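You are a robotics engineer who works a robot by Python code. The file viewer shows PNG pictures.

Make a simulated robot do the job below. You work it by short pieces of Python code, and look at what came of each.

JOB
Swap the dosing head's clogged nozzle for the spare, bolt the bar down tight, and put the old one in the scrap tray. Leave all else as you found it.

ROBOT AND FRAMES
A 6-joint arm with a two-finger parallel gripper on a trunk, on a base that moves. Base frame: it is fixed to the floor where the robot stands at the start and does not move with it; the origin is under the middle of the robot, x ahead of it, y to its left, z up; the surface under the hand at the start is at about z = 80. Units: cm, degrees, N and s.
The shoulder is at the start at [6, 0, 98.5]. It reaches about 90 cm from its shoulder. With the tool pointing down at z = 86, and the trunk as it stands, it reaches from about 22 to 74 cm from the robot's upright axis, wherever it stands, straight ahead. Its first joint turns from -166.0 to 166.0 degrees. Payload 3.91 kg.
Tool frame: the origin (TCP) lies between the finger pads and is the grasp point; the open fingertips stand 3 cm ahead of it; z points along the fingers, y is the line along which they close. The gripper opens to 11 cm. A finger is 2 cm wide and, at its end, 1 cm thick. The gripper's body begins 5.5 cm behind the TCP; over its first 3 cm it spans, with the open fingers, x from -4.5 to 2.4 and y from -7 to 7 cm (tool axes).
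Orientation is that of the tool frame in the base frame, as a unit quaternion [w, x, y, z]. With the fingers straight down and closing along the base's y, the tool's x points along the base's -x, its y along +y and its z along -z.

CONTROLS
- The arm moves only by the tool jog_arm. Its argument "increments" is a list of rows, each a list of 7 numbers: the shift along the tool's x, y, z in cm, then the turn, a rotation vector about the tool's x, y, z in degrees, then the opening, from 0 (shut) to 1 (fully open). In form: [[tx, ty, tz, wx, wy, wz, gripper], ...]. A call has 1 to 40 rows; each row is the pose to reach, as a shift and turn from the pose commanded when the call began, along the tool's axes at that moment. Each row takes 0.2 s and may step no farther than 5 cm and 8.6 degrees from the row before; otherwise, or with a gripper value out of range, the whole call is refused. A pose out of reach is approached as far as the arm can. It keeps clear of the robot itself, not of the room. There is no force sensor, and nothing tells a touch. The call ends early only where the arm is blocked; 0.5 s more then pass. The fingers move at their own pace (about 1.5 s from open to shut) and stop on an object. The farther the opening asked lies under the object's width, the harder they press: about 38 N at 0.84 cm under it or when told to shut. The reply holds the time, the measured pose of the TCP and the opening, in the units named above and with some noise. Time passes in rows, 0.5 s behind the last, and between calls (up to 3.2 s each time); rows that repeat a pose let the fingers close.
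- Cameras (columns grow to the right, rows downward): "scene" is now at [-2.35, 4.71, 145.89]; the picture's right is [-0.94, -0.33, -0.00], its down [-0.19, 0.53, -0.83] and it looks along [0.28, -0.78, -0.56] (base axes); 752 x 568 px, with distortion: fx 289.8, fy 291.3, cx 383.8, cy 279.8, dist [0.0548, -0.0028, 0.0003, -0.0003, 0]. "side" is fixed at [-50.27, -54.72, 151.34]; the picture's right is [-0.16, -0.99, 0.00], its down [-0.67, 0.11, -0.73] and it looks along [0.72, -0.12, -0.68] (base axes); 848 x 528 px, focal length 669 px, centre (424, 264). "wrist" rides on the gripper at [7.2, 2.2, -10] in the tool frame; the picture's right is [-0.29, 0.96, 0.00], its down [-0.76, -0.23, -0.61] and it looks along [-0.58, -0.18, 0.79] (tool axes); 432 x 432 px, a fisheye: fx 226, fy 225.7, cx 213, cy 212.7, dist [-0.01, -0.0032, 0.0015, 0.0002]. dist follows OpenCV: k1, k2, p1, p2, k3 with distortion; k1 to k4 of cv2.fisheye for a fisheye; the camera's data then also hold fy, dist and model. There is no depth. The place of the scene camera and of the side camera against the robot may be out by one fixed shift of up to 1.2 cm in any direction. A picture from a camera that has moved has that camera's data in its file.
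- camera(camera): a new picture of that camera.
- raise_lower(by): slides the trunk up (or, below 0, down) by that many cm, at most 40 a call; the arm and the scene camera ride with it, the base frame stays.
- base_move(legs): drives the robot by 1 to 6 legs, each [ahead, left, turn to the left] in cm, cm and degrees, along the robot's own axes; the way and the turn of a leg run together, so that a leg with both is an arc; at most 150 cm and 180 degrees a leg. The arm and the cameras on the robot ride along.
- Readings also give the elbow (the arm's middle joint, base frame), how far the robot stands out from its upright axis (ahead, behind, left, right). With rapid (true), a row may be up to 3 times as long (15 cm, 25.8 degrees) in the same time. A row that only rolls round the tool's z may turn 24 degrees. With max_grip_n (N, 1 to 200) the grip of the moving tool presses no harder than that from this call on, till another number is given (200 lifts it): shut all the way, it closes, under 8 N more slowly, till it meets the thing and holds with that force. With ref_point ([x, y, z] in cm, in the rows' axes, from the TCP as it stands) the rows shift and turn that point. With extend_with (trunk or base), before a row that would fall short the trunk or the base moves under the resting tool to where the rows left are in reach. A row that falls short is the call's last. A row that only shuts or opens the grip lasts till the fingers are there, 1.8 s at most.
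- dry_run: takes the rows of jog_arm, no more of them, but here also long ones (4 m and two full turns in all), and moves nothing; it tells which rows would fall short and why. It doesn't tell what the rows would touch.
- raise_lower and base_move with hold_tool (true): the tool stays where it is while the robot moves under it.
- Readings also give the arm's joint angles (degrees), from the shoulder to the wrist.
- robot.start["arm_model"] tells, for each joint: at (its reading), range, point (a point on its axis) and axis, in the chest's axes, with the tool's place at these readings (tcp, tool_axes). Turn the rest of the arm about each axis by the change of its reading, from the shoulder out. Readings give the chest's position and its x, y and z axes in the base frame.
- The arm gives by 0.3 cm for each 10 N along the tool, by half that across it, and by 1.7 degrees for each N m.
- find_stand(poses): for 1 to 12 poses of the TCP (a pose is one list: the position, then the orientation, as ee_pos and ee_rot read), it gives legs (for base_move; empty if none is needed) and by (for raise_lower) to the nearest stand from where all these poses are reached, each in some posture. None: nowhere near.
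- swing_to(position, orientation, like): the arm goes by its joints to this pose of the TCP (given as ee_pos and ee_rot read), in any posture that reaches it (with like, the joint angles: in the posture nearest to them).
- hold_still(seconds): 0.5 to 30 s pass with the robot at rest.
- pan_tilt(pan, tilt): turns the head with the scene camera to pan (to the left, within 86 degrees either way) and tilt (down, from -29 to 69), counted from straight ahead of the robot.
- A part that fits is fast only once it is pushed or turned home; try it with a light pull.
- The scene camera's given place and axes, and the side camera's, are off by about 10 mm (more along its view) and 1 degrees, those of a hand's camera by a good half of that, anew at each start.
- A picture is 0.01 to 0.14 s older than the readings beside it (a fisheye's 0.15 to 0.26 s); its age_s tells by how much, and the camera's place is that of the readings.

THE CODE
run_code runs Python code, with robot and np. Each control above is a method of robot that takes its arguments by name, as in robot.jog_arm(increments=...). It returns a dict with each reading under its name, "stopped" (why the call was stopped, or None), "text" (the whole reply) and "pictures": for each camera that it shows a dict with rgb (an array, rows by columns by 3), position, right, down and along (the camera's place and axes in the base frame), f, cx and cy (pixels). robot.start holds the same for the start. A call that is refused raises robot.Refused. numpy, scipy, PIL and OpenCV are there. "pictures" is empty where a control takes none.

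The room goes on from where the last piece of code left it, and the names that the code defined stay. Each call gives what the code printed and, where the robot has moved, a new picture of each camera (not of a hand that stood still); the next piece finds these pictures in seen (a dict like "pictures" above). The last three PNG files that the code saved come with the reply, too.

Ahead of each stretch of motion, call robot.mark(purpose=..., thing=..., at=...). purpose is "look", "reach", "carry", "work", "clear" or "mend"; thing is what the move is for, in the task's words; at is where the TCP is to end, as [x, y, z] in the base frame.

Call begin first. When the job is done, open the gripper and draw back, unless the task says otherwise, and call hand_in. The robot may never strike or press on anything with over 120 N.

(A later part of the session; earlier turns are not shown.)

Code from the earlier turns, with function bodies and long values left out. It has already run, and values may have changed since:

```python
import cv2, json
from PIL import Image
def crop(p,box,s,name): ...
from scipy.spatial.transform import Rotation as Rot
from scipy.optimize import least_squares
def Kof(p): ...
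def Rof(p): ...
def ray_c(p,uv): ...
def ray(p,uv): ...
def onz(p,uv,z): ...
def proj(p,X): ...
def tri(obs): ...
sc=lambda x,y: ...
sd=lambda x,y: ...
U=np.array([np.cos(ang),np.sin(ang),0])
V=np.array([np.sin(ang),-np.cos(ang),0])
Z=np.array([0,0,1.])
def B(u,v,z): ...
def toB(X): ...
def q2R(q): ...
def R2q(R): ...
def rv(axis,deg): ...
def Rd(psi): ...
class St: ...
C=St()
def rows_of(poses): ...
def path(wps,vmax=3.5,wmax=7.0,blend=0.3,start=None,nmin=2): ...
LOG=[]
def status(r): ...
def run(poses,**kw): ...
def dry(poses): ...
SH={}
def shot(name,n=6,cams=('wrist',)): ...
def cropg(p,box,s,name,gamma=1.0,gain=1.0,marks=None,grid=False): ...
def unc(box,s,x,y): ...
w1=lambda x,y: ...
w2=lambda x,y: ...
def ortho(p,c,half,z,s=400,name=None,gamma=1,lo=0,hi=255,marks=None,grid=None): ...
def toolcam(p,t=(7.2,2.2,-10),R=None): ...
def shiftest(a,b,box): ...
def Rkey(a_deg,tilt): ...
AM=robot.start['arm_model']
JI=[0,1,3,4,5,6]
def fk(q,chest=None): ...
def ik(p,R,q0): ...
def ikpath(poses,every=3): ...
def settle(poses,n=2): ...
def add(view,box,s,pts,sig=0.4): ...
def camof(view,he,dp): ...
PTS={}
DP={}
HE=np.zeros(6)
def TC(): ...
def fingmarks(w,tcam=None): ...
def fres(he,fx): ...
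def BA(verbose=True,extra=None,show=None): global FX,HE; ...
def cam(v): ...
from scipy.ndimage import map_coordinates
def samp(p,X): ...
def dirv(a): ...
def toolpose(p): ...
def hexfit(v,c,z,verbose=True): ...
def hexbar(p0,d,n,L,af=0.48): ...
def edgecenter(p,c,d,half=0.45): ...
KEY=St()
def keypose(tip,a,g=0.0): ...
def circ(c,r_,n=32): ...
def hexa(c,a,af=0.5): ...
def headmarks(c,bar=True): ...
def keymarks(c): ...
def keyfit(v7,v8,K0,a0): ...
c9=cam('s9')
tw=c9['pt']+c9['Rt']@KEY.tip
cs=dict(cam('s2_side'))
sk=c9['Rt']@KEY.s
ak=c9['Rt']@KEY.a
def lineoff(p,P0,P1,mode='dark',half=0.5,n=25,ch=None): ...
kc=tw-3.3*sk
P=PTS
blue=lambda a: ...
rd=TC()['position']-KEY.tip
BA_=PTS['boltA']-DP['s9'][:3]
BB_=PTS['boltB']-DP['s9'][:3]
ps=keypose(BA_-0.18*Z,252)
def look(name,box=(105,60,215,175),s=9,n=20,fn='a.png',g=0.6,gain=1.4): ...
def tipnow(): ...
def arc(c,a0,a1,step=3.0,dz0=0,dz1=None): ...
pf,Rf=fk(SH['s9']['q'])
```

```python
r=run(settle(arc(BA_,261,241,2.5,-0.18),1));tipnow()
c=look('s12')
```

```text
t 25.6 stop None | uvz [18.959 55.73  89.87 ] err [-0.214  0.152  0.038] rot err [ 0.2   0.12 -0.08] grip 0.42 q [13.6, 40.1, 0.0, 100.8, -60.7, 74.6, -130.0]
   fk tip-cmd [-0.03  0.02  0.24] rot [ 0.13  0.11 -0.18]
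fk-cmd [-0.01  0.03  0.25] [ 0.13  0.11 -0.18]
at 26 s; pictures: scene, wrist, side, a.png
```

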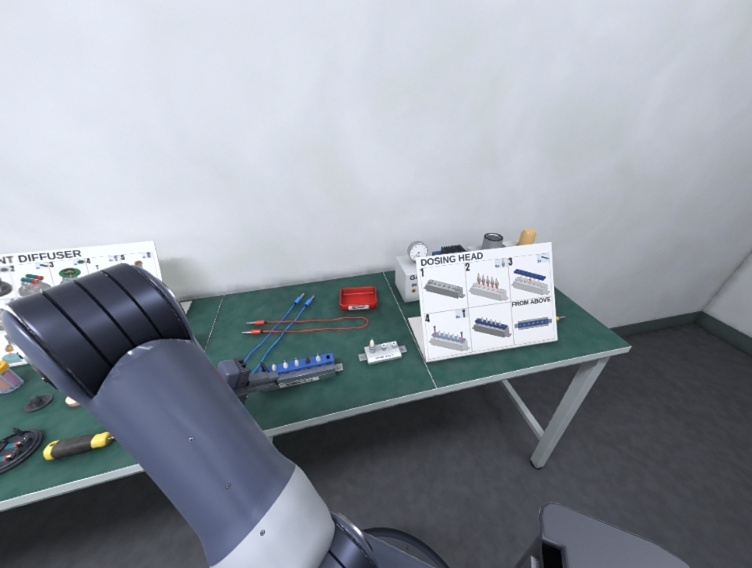

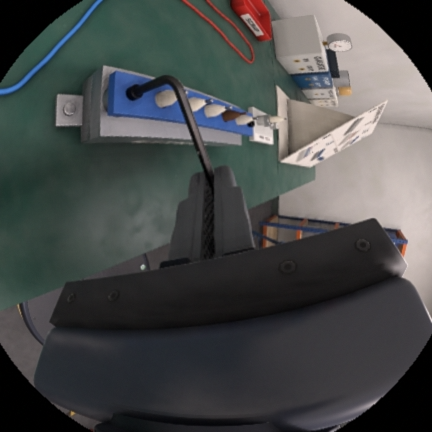

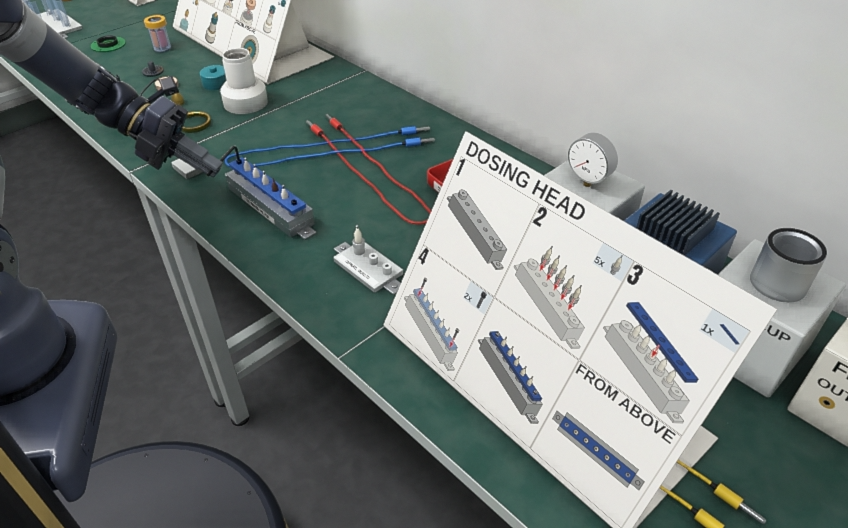

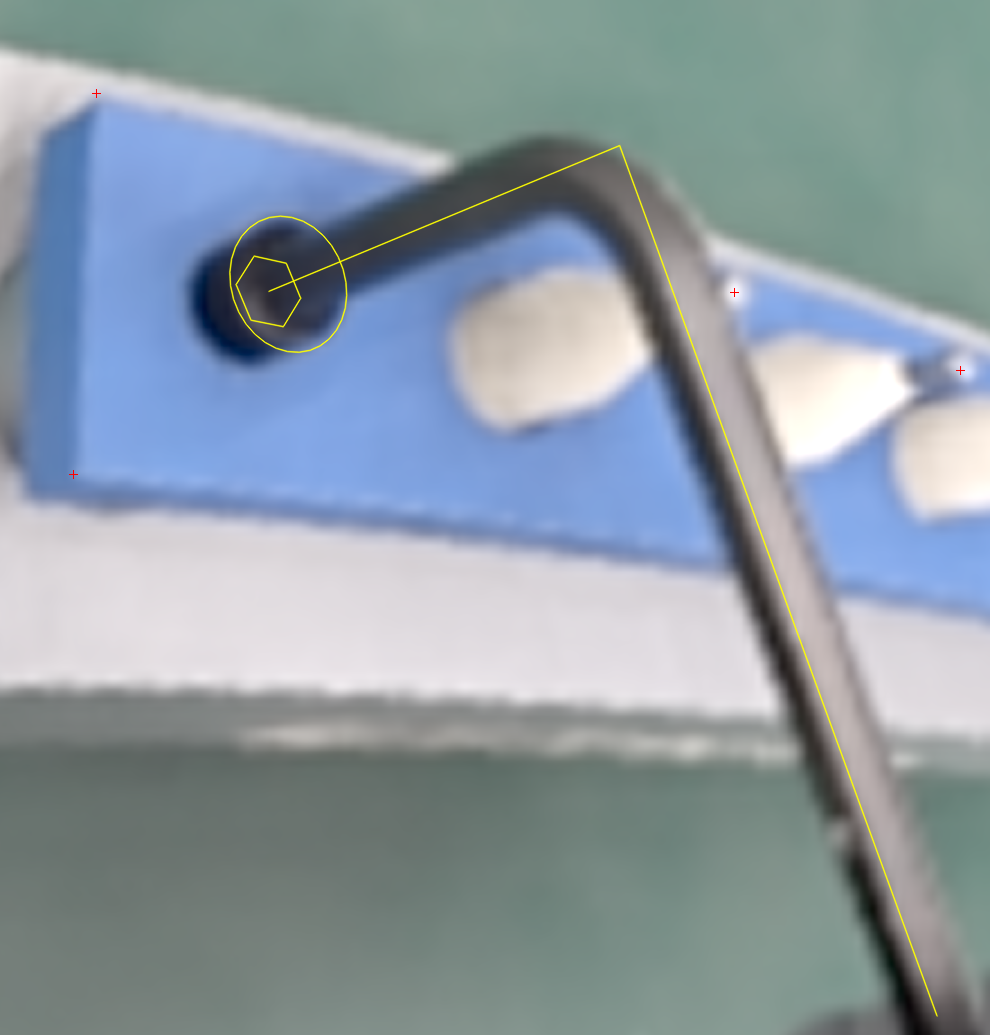

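```python
r=run(settle(arc(BA_,241,241.01,2.5,-0.18,-0.30)+arc(BA_,241,241.01,2.5,-0.30,-0.42),2));tipnow()
c=look('s13')
```

```text
t 26.5 stop None | uvz [19.116 55.571 89.86 ] err [-0.058 -0.006  0.268] rot err [-0.28  0.2  -0.09] grip 0.42 q [13.5, 40.3, 0.0, 101.0, -61.0, 74.5, -129.2]
   fk tip-cmd [-0.04 -0.01  0.41] rot [-0.32  0.12 -0.18]
fk-cmd [-0.03 -0.04  0.37] [-0.32  0.12 -0.18]
at 27 s; pictures: scene, wrist, side, a.png
```

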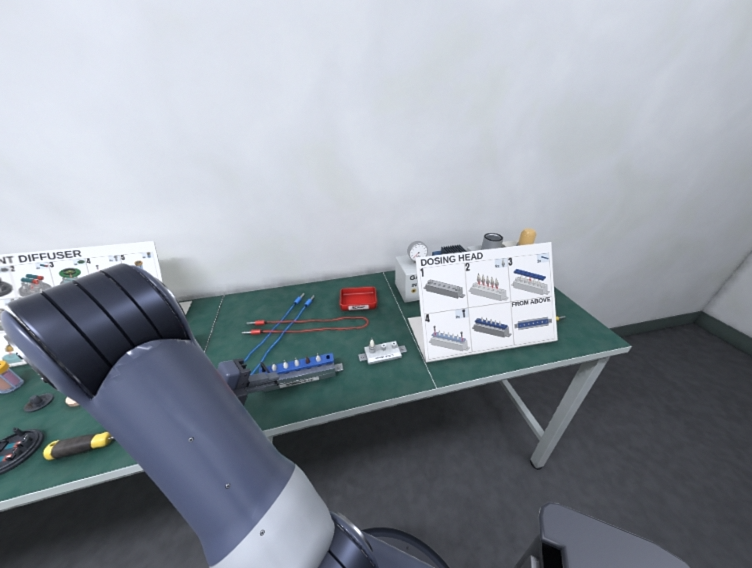

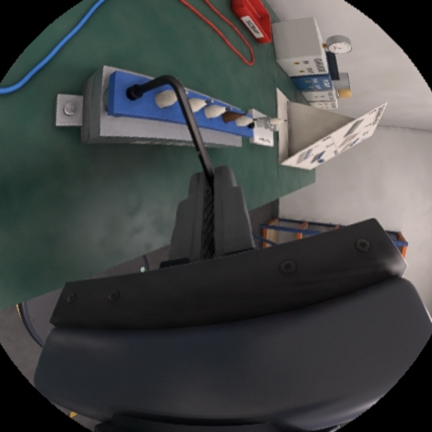

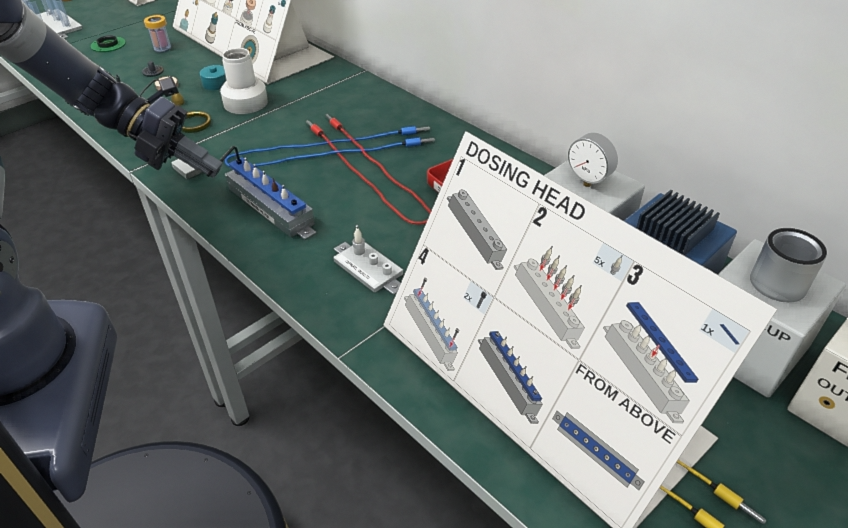

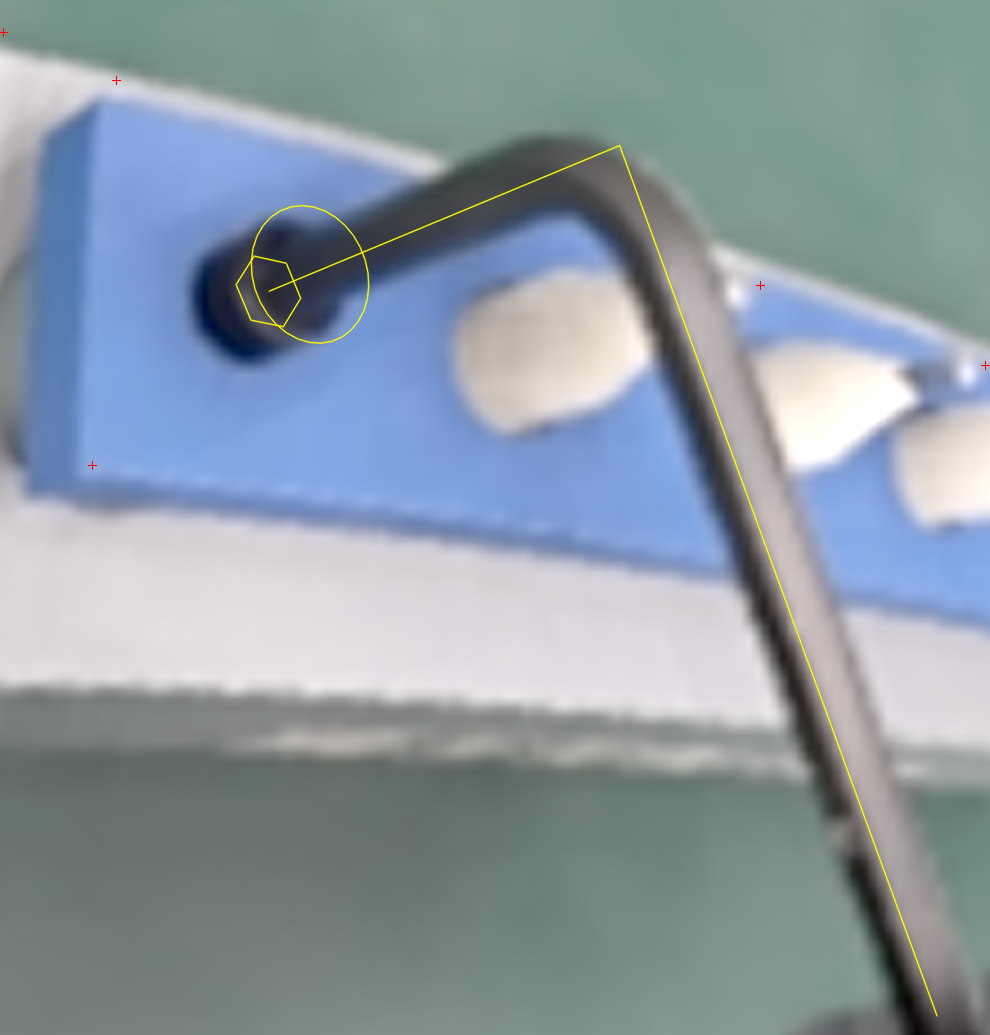

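```python
def patch(p,X,h=0.45,s=40):
    t=np.arange(-h,h+1e-6,1/s);uu,vv=np.meshgrid(t,t);W_=X+uu[...,None]*U+vv[...,None]*V
    q=proj(p,W_.reshape(-1,3)).reshape(*uu.shape,2).astype(np.float32)
    return cv2.remap(p['f32'],q[...,0],q[...,1],cv2.INTER_CUBIC),q
def track(cur,ref,names,h=0.45,srch=0.4,minc=0.85,extra={}):
    out={}
    for n in names:
        X=extra[n] if n in extra else PTS[n]
        a,qa=patch(ref,X,h);b,qb=patch(cur,X,h+srch)
        if min(qa.min(),qb.min())<1 or max(qa.max(),qb.max())>430: continue
        m=cv2.matchTemplate(b,a,cv2.TM_CCOEFF_NORMED);j,i=np.unravel_index(m.argmax(),m.shape)
        if m.max()<minc or i in (0,m.shape[1]-1) or j in (0,m.shape[0]-1): continue
        di=0.5*(m[j,i-1]-m[j,i+1])/(m[j,i-1]-2*m[j,i]+m[j,i+1]);dj=0.5*(m[j-1,i]-m[j+1,i])/(m[j-1,i]-2*m[j,i]+m[j+1,i])
        d=(np.array([i+di,j+dj])-(np.array(m.shape[::-1])-1)/2)/40
        out[n]=proj(cur,X+d[0]*U+d[1]*V)[0]
    return out
def pnp(v,obs,sp=0.15,sr=0.5,extra={}):
    toolpose(SH[v]);ns=list(obs);X=np.array([extra[n] if n in extra else PTS[n] for n in ns]);uv=np.array([obs[n] for n in ns])
    f=lambda d:np.r_[(proj(camof(v,HE,d),X)-uv).ravel()/0.25,d[:3]/sp,d[3:]/np.radians(sr)]
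    s=least_squares(f,np.zeros(6),loss='soft_l1');DP[v]=s.x
    e=s.fun[:-6].reshape(-1,2)*0.25
    print(v,'n',len(ns),'rms %.2f'%np.sqrt((e**2).mean()),'d',toB(s.x[:3]).round(2),'rot',np.degrees(toB(s.x[3:])).round(2),[n for n,a in zip(ns,e) if np.abs(a).max()>0.8]);return cam(v)
HN=['barA1','barA2','bodA1','bodA2','tabA1','tabA2','bodB1','bodB2','barB1','barB2','tabB1','tabB2','n1','n2','n3','n5']
def keyshift(v,ref='s9'):
    """image shift of the key's short arm (sideways) and long arm (sideways, dark edge)"""
    o=[]
    for w_ in (ref,v):
        tcm=TC();tcm['f32']=SH[w_]['f32'];kt=KEY.tip-3.3*KEY.s
        o.append([lineoff(tcm,KEY.tip-0.9*KEY.s,KEY.tip-1.5*KEY.s)[0],lineoff(tcm,kt+1.0*KEY.a+0.25*KEY.s,kt+1.8*KEY.a+0.25*KEY.s,'edge',half=0.1)[0],lineoff(tcm,kt+3.2*KEY.a+0.25*KEY.s,kt+4*KEY.a+0.25*KEY.s,'edge',half=0.1)[0]])
    return (np.array(o[1])-o[0]).round(2)
for v in ('s10','s11','s12','s13'):
    DP.pop(v,None);c=pnp(v,track(cam(v),cam('s9'),HN))
    print('    tip-bolt',toB(c['pt']+c['Rt']@KEY.tip-PTS['boltA']).round(3),'key px shift',keyshift(v))
Image.fromarray(np.vstack([np.hstack([cropg(SH[v],(115,75,155,110),15,None,0.6,2.5) for v in vs]) for vs in (('s10','s11'),('s12','s13'))])).save('a.png')
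```

```text
s10 n 12 rms 0.36 d [-0.04  0.04  0.07] rot [-0.19  0.04 -0.22] ['tabB2']
    tip-bolt [-0.039  0.058 -0.106] key px shift [-0.15 -4.5  -0.2 ]
s11 n 10 rms 0.33 d [-0.11 -0.09 -0.04] rot [-0.85 -0.2   0.66] ['barA2']
    tip-bolt [-0.017 -0.016 -0.129] key px shift [-0.15 -0.5  -0.4 ]
s12 n 8 rms 0.91 d [0.05 0.17 0.16] rot [ 1.11  0.34 -0.66] ['barA2', 'bodA1', 'barB1']
    tip-bolt [ 0.028  0.101 -0.165] key px shift [-0.05 -0.2   3.7 ]
s13 n 7 rms 0.46 d [0.   0.07 0.25] rot [ 0.31  0.35 -0.28] ['barA1']
    tip-bolt [ 0.022  0.051 -0.213] key px shift [-0.1 -0.5  3.5]
at 27 s; pictures: a.png
```

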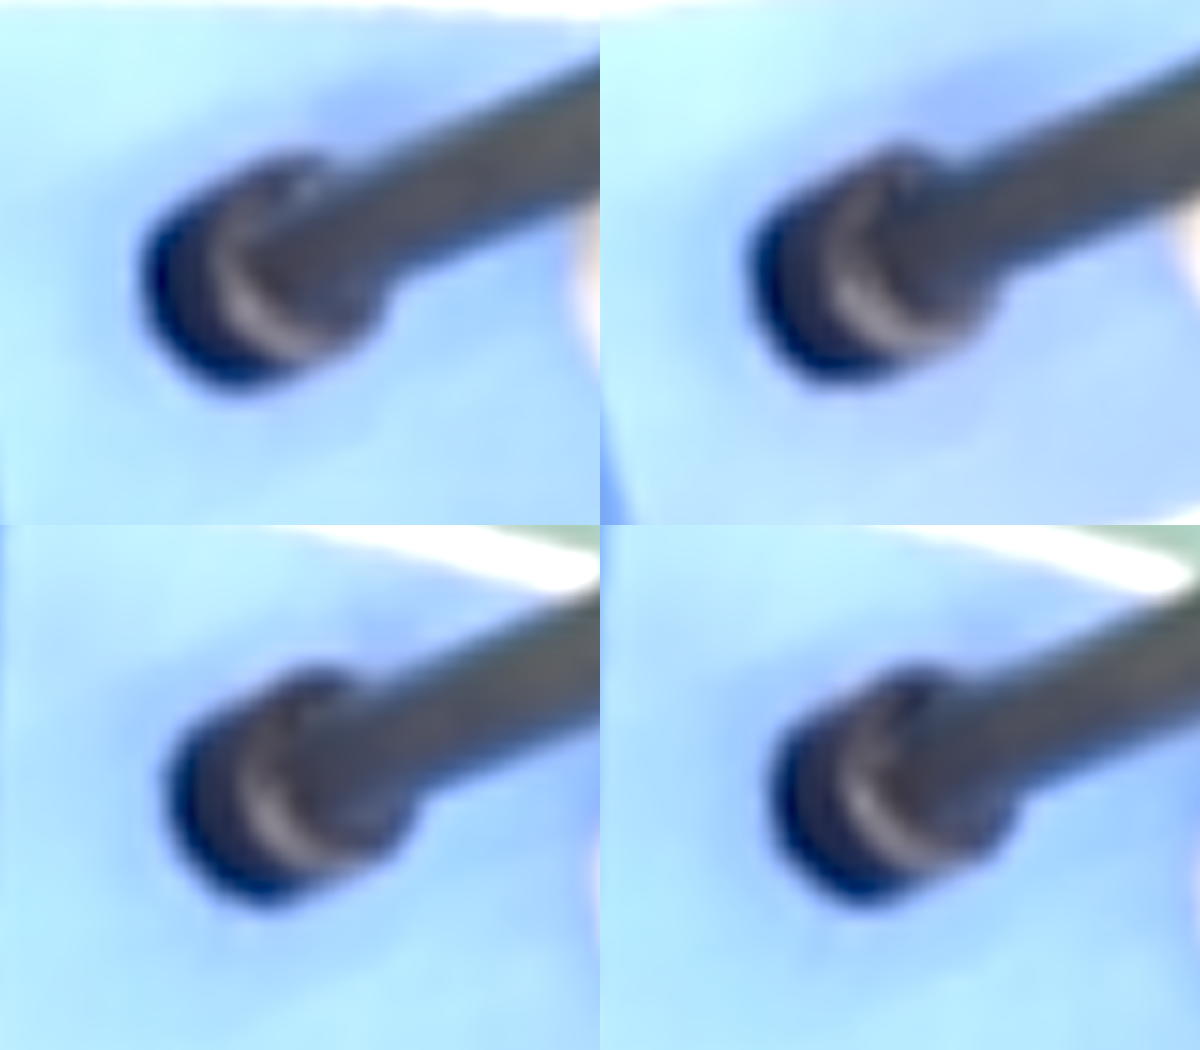

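```python
r=run(settle(arc(BA_,241,231,2.0,-0.42,-0.40),2));tipnow()
c=look('s14')
```

```text
t 28.1 stop None | uvz [17.698 56.028 89.76 ] err [-0.258  0.054  0.148] rot err [-0.33 -0.01 -0.07] grip 0.42 q [14.5, 37.3, 0.0, 107.9, -70.3, 67.0, -128.4]
   fk tip-cmd [0.08 0.04 0.2 ] rot [-0.34 -0.02 -0.05]
fk-cmd [0.09 0.01 0.16] [-0.34 -0.02 -0.05]
at 28 s; pictures: scene, wrist, side, a.png
```

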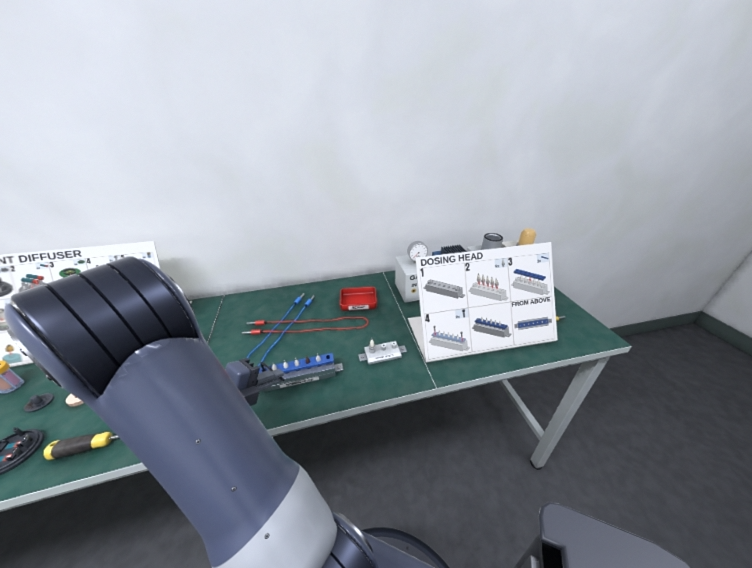

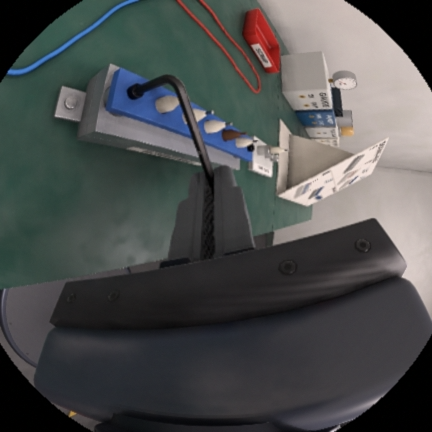

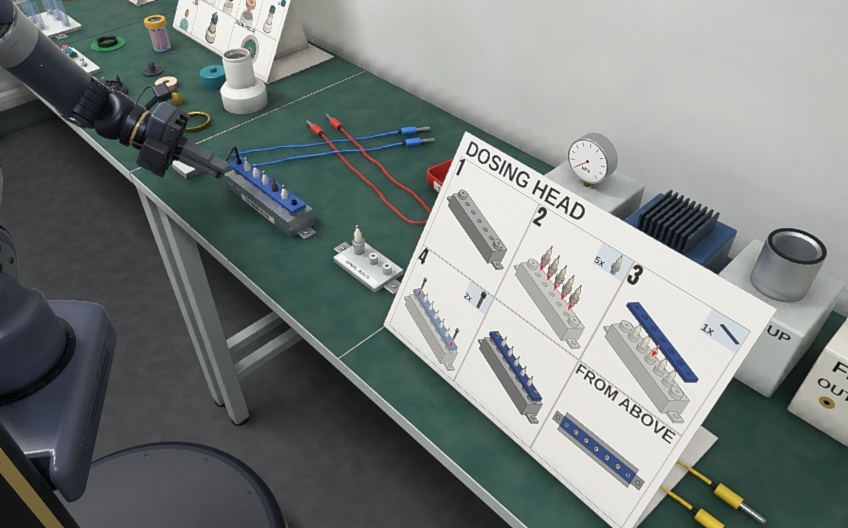

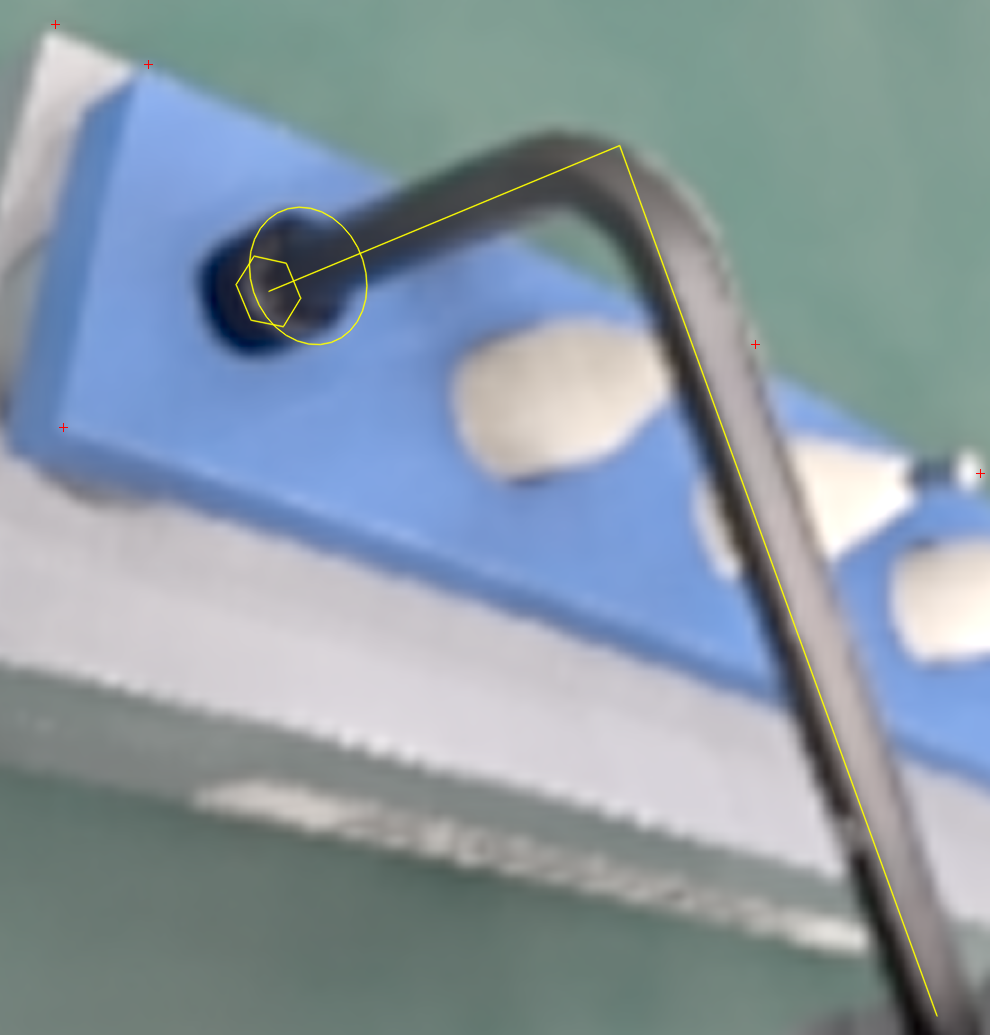

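```python
ch=np.array([r['chest position'] for r in LOG[1:]]);print(ch.mean(0),ch.std(0));CH=ch.mean(0)
CA=np.array([r['chest axes'] for r in LOG[1:]]).mean(0).T
def fk(q,chest=None):
    p=np.array(AM['tcp'],float);R=np.array(AM['tool_axes'],float).T
    for j in JI[::-1]:
        Q=rv(AM['axis'][j],q[j]-AM['at'][j]);c=np.array(AM['point'][j]);p=c+Q@(p-c);R=Q@R
    return CH+CA@p,CA@R
for v in ['s3','s4b','s5','s6','s7','s8','s9','s10','s11','s12','s13','s14']:
    p=SH[v];pf,Rf=fk(p['q']);print(v,toB(pf-p['cp']).round(2),np.degrees(toB(Rot.from_matrix(Rf@p['cR'].T).as_rotvec())).round(2),np.degrees(toB(Rot.from_matrix(p['eR']@p['cR'].T).as_rotvec())).round(2))
r=run(settle(arc(BA_,231,216,2.5,-0.40,-0.40),2));tipnow()
c=look('s15')
```

```text
[10.392 -9.867 98.558] [0.019 0.06  0.081]
s3 [ 0.1  -0.01  0.17] [ 0.09 -0.07 -0.09] [ 0.1  -0.05 -0.19]
s4b [ 0.08 -0.04  0.19] [ 0.18 -0.12 -0.19] [ 0.36 -0.06 -0.04]
s5 [ 0.04 -0.05  0.26] [-0.28 -0.3   0.25] [-0.12 -0.2   0.13]
s6 [ 0.06 -0.07  0.15] [-0.03 -0.24  0.01] [-0.1  -0.19 -0.08]
s7 [-0.02  0.03  0.15] [-0.07 -0.3  -0.01] [-0.1  -0.19 -0.08]
s8 [0.01 0.05 0.2 ] [-0.17 -0.14  0.03] [-0.1  -0.19 -0.08]
s9 [-0.03  0.    0.15] [ 0.11 -0.16 -0.01] [ 0.07 -0.1   0.04]
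s10 [-0.01  0.04  0.18] [-0.32 -0.2  -0.28] [-0.31 -0.09 -0.08]
s11 [ 0.01 -0.02  0.15] [-0.32 -0.37 -0.02] [-0.29 -0.43 -0.09]
s12 [-0.02  0.05  0.21] [ 0.12  0.11 -0.18] [ 0.2   0.12 -0.08]
s13 [-0.03  0.    0.31] [-0.3   0.12 -0.18] [-0.28  0.2  -0.09]
s14 [0.06 0.01 0.21] [-0.32 -0.02 -0.06] [-0.33 -0.01 -0.07]
t 29.9 stop None | uvz [16.224 57.114 89.73 ] err [-0.082  0.167  0.118] rot err [-0.23  0.28 -0.11] grip 0.42 q [18.8, 33.0, 0.0, 117.1, -88.3, 55.9, -125.1]
   fk tip-cmd [0.04 0.04 0.32] rot [-0.33  0.13  0.02]
fk-cmd [0.03 0.02 0.28] [-0.33  0.13  0.02]
at 30 s; pictures: scene, wrist, side, a.png
```

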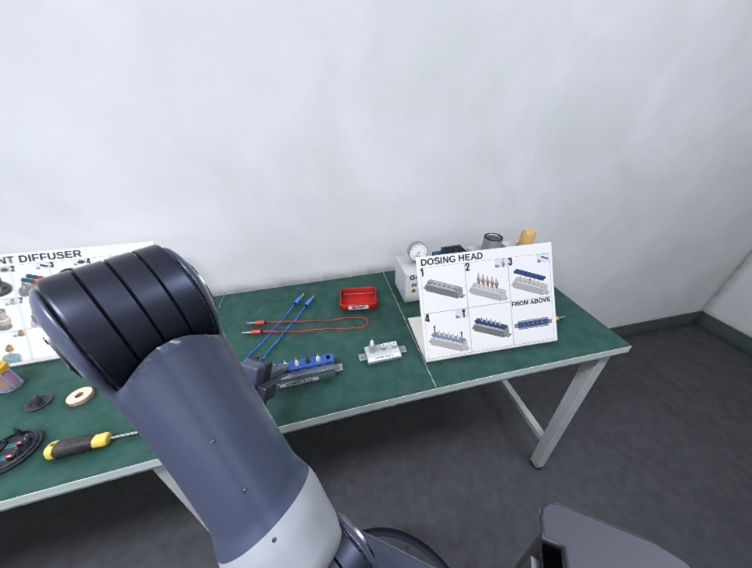

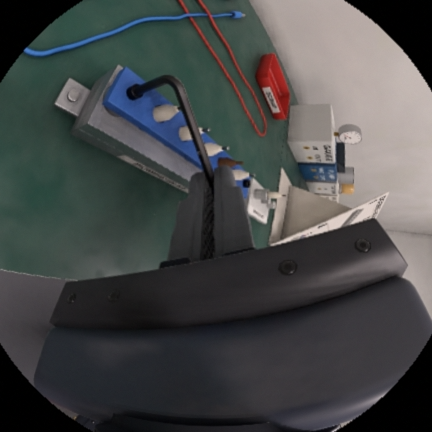

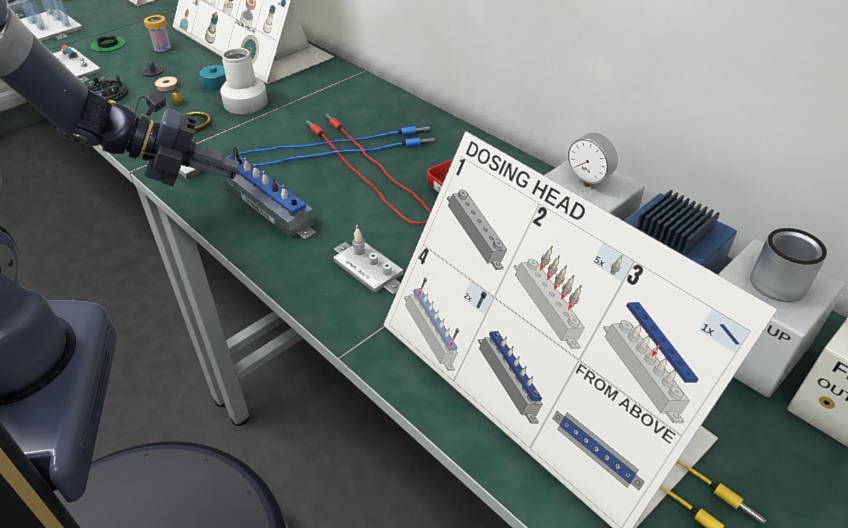

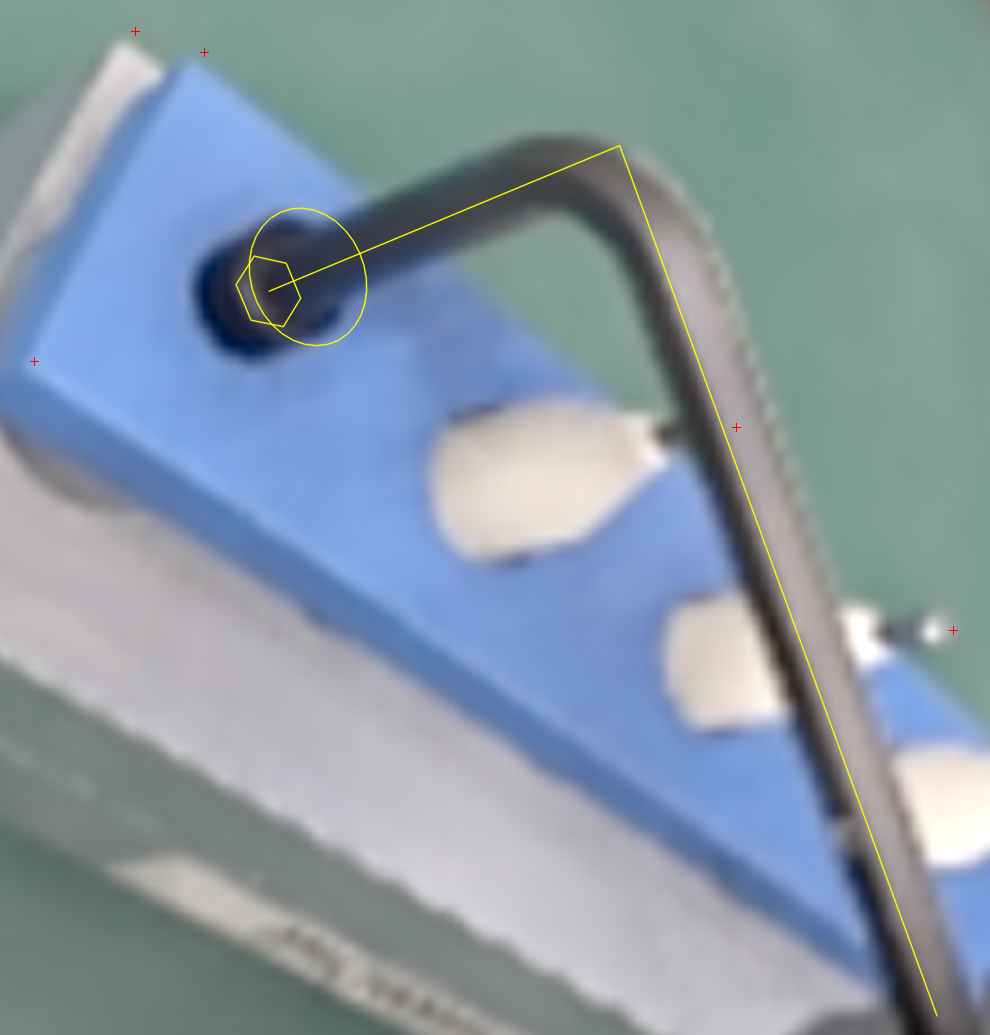

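```python
for v in ('s8','s10','s11','s12','s13','s14','s15'):
    try: print(v,'screw',shiftest(SH['s9'],SH[v],(278,257,300,279)).round(2),'speck',shiftest(SH['s13'],SH[v],(194,146,205,158)).round(2),SH[v]['age_s'])
    except Exception as e: print(v,'x')
Image.fromarray(np.vstack([np.hstack([cropg(SH[v],(115,70,180,110),9,None,0.6,2.5) for v in vs]) for vs in (('s9','s10'),('s12','s13'),('s14','s15'))])).save('a.png')
Image.fromarray(np.hstack([cropg(SH[v],(185,135,230,215),7,None,0.6,2.5) for v in ('s9','s13','s14','s15')])).save('b.png')
```

```text
s8 x
s10 screw [-0.03 -0.02] speck [0.03 0.12] 0.227
s11 screw [ 0.01 -0.1 ] speck [0.15 0.31] 0.227
s12 screw [ 0.11 -0.01] speck [-0.12  0.05] 0.225
s13 screw [0.12 0.01] speck [0. 0.] 0.225
s14 screw [ 0.09 -0.47] speck [ 1.04 -0.02] 0.208
s15 screw [-1.91 -8.02] speck [ 0.45 -0.14] 0.207
at 30 s; pictures: a.png, b.png
```

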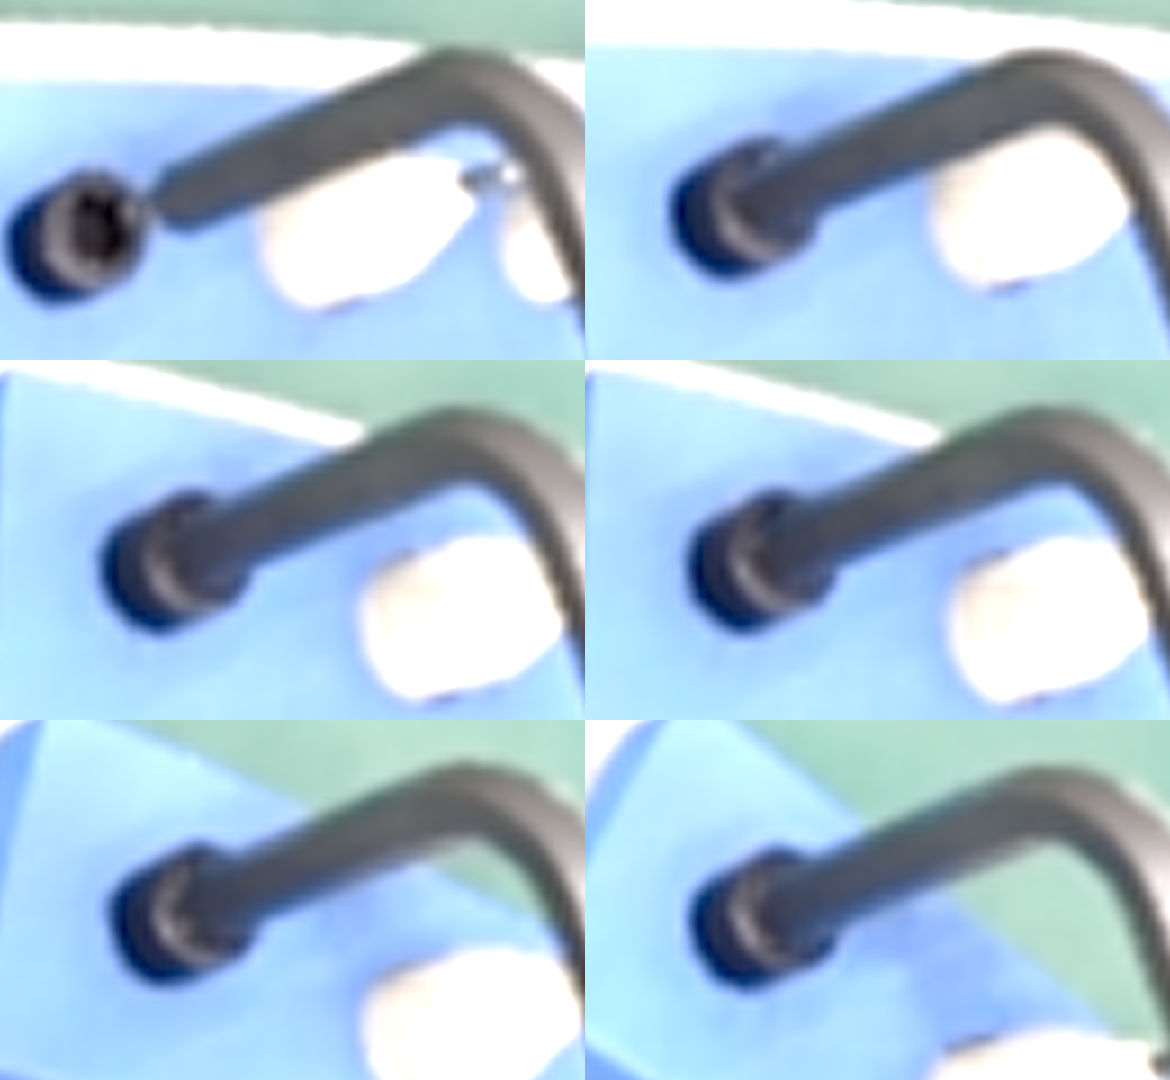

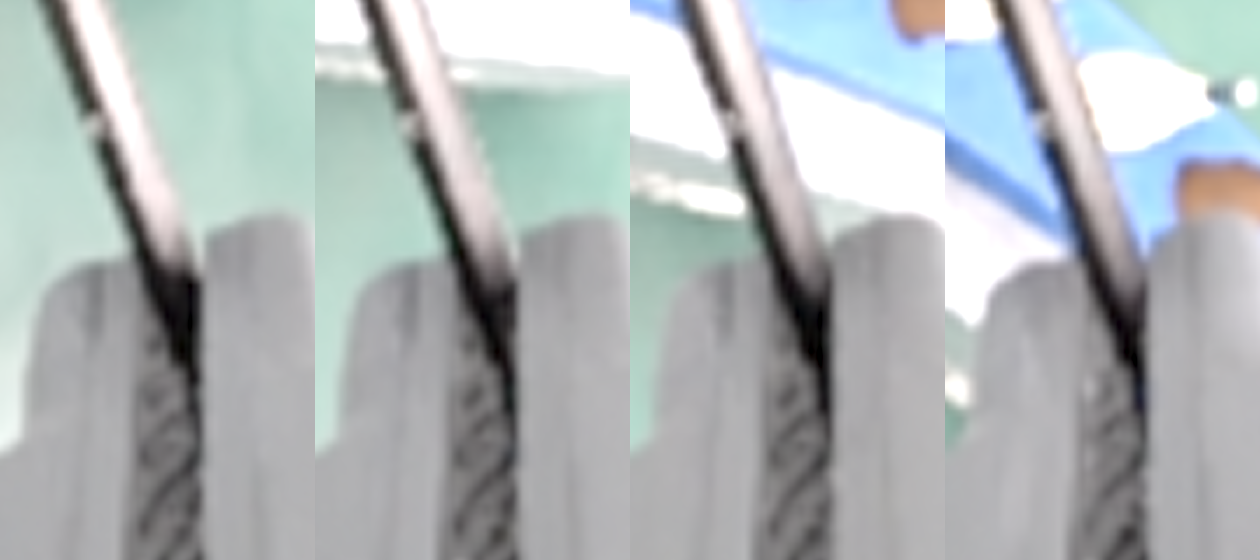

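```python
r=run(settle(arc(BA_,216,199,2.5,-0.40,-0.40),2));tipnow()
c=look('s16')
cropg(SH['s16'],(115,70,180,110),14,'b.png',0.6,2.5)
```

```text
t 31.7 stop None | uvz [14.711 58.538 89.87 ] err [-0.102  0.016  0.258] rot err [-0.01  0.17  0.02] grip 0.42 q [28.2, 29.7, 0.0, 124.2, -116.8, 44.5, -117.2]
   fk tip-cmd [0.02 0.05 0.3 ] rot [0.   0.13 0.08]
fk-cmd [0.01 0.06 0.28] [0.   0.13 0.08]
at 32 s; pictures: scene, wrist, side, a.png, b.png
```

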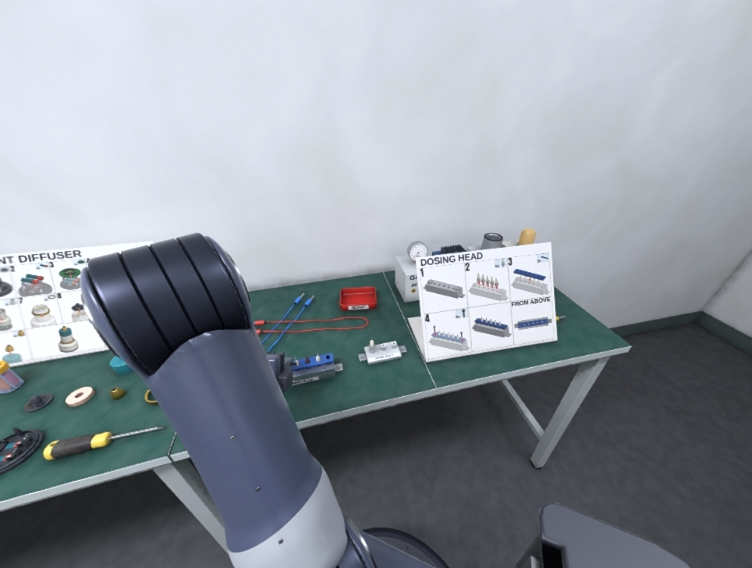

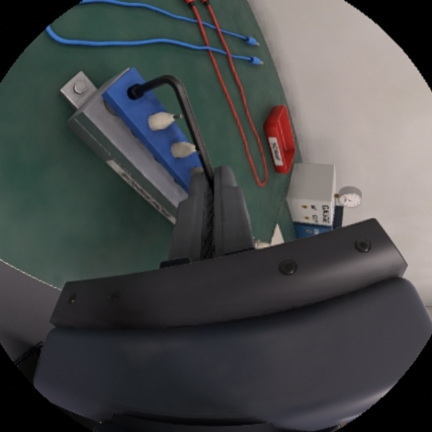

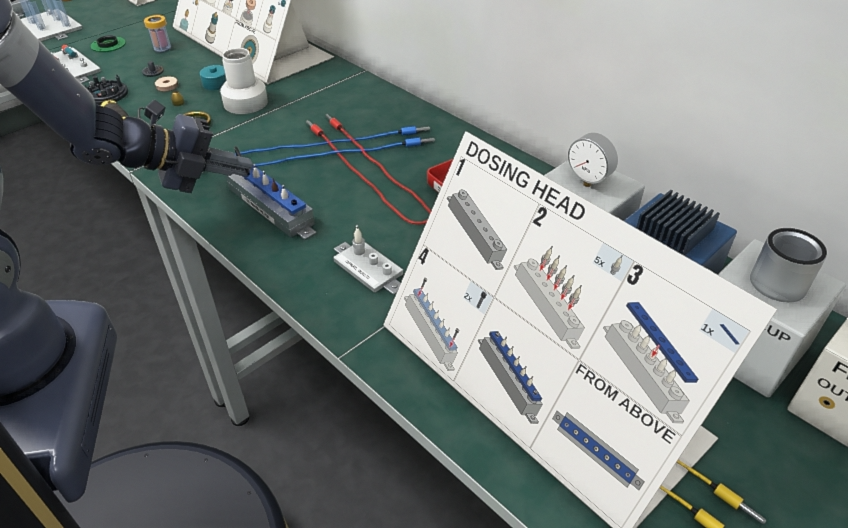

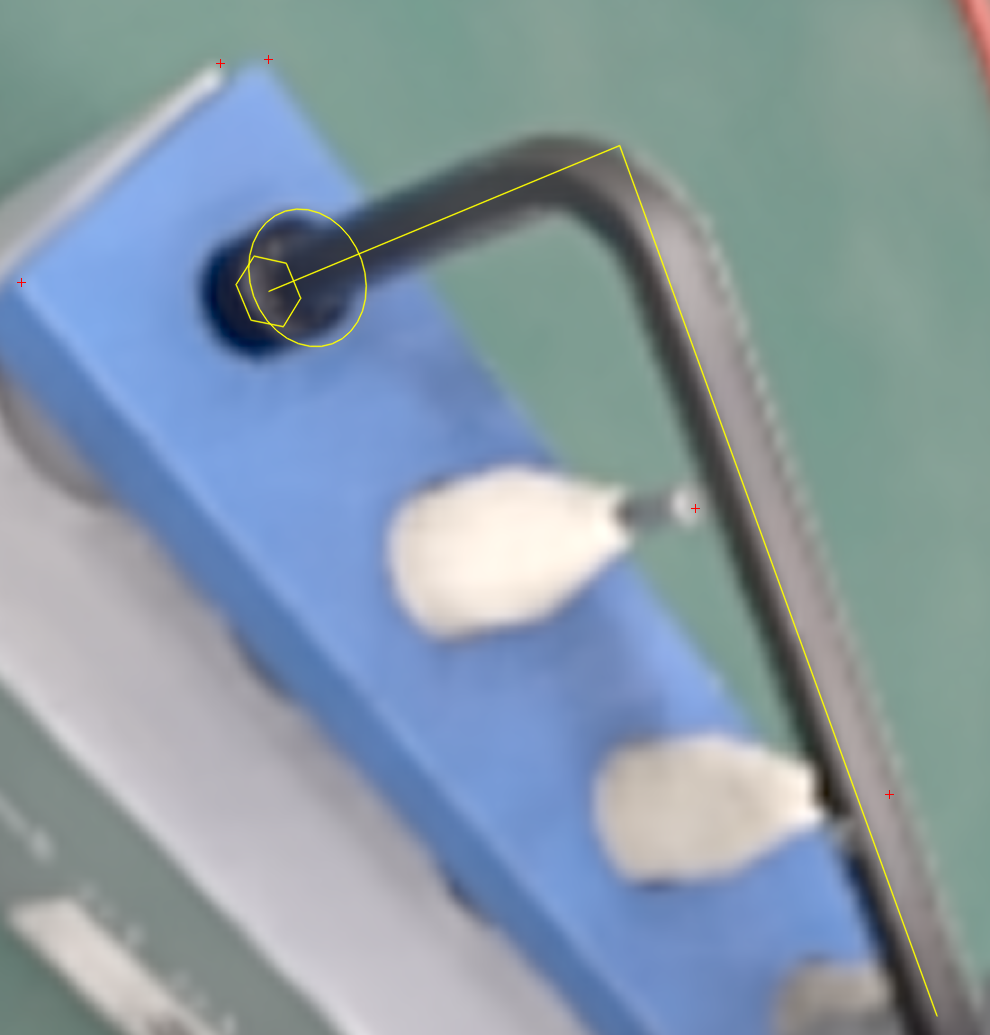

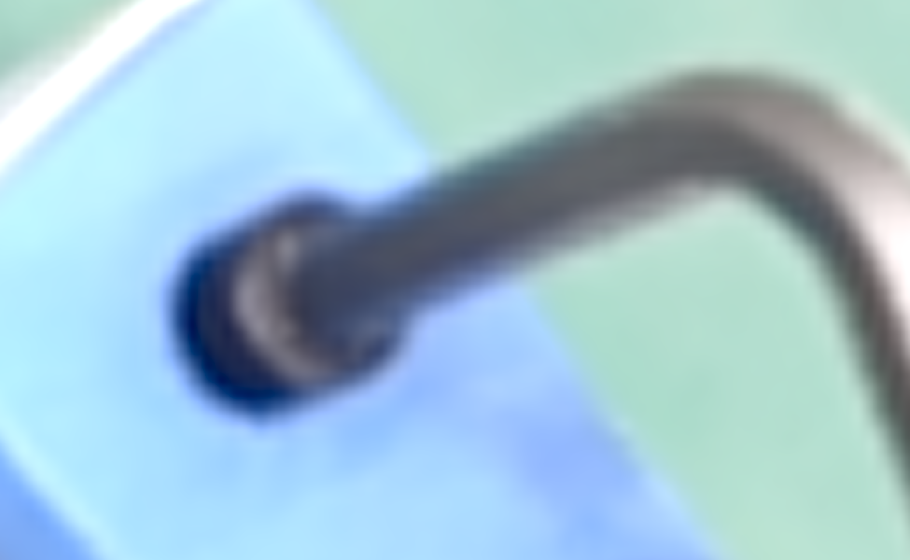

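```python
mid=keypose(B(11.3,61.2,88.3),255)
pl=path([(*keypose(BA_+0.5*Z,199),0.5),(*keypose(BA_+2.6*Z+B(-0.3,-0.8,0),205),1.5),(*keypose(B(16,61,88.5),232),3),(*mid,3)],wmax=7)
Q=ikpath(pl,0)
for p_,R_,g in pl: print(toB(p_+R_@KEY.tip).round(1),end=' ')
robot.mark(purpose='carry',thing='hex key',at=list(keypose(BB_+0.8*Z,263)[0]))
r=run(settle(pl,2));tipnow()
p=shot('s17',40);c=cam('s17')
cropg(c,(0,0,260,220),4.5,'a.png',0.7,marks=headmarks(c)+keymarks(c))
A_=toB(PTS['boltA'])
ortho(c,A_,0.7,A_[2]-0.05,500,'b.png',lo=3,hi=50)
```

```text
min [  19.   25.  104. -117.   44. -131.] max [  28.   34.  124.  -57.   78. -117.] maxstep [2. 2. 3. 9. 5. 4.]
[20.8 62.7 85.4] [20.8 62.7 85.9] [20.7 62.4 86.8] [20.5 62.  87.9] [19.6 61.8 88.2] [18.5 61.7 88.3] [17.3 61.4 88.4] [16.1 61.1 88.5] [14.8 61.2 88.4] [13.4 61.3 88.4] [12.  61.2 88.3] [11.3 61.2 88.3] t 34.6 stop None | uvz [11.236 53.99  92.78 ] err [-0.188  0.129  0.024] rot err [ 0.08 -0.19  0.19] grip 0.42 q [22.6, 34.3, 0.0, 104.3, -57.2, 78.7, -130.6]
   fk tip-cmd [ 0.02 -0.06  0.15] rot [ 0.21 -0.27  0.18]
at 35 s; pictures: scene, wrist, side, a.png, b.png
```

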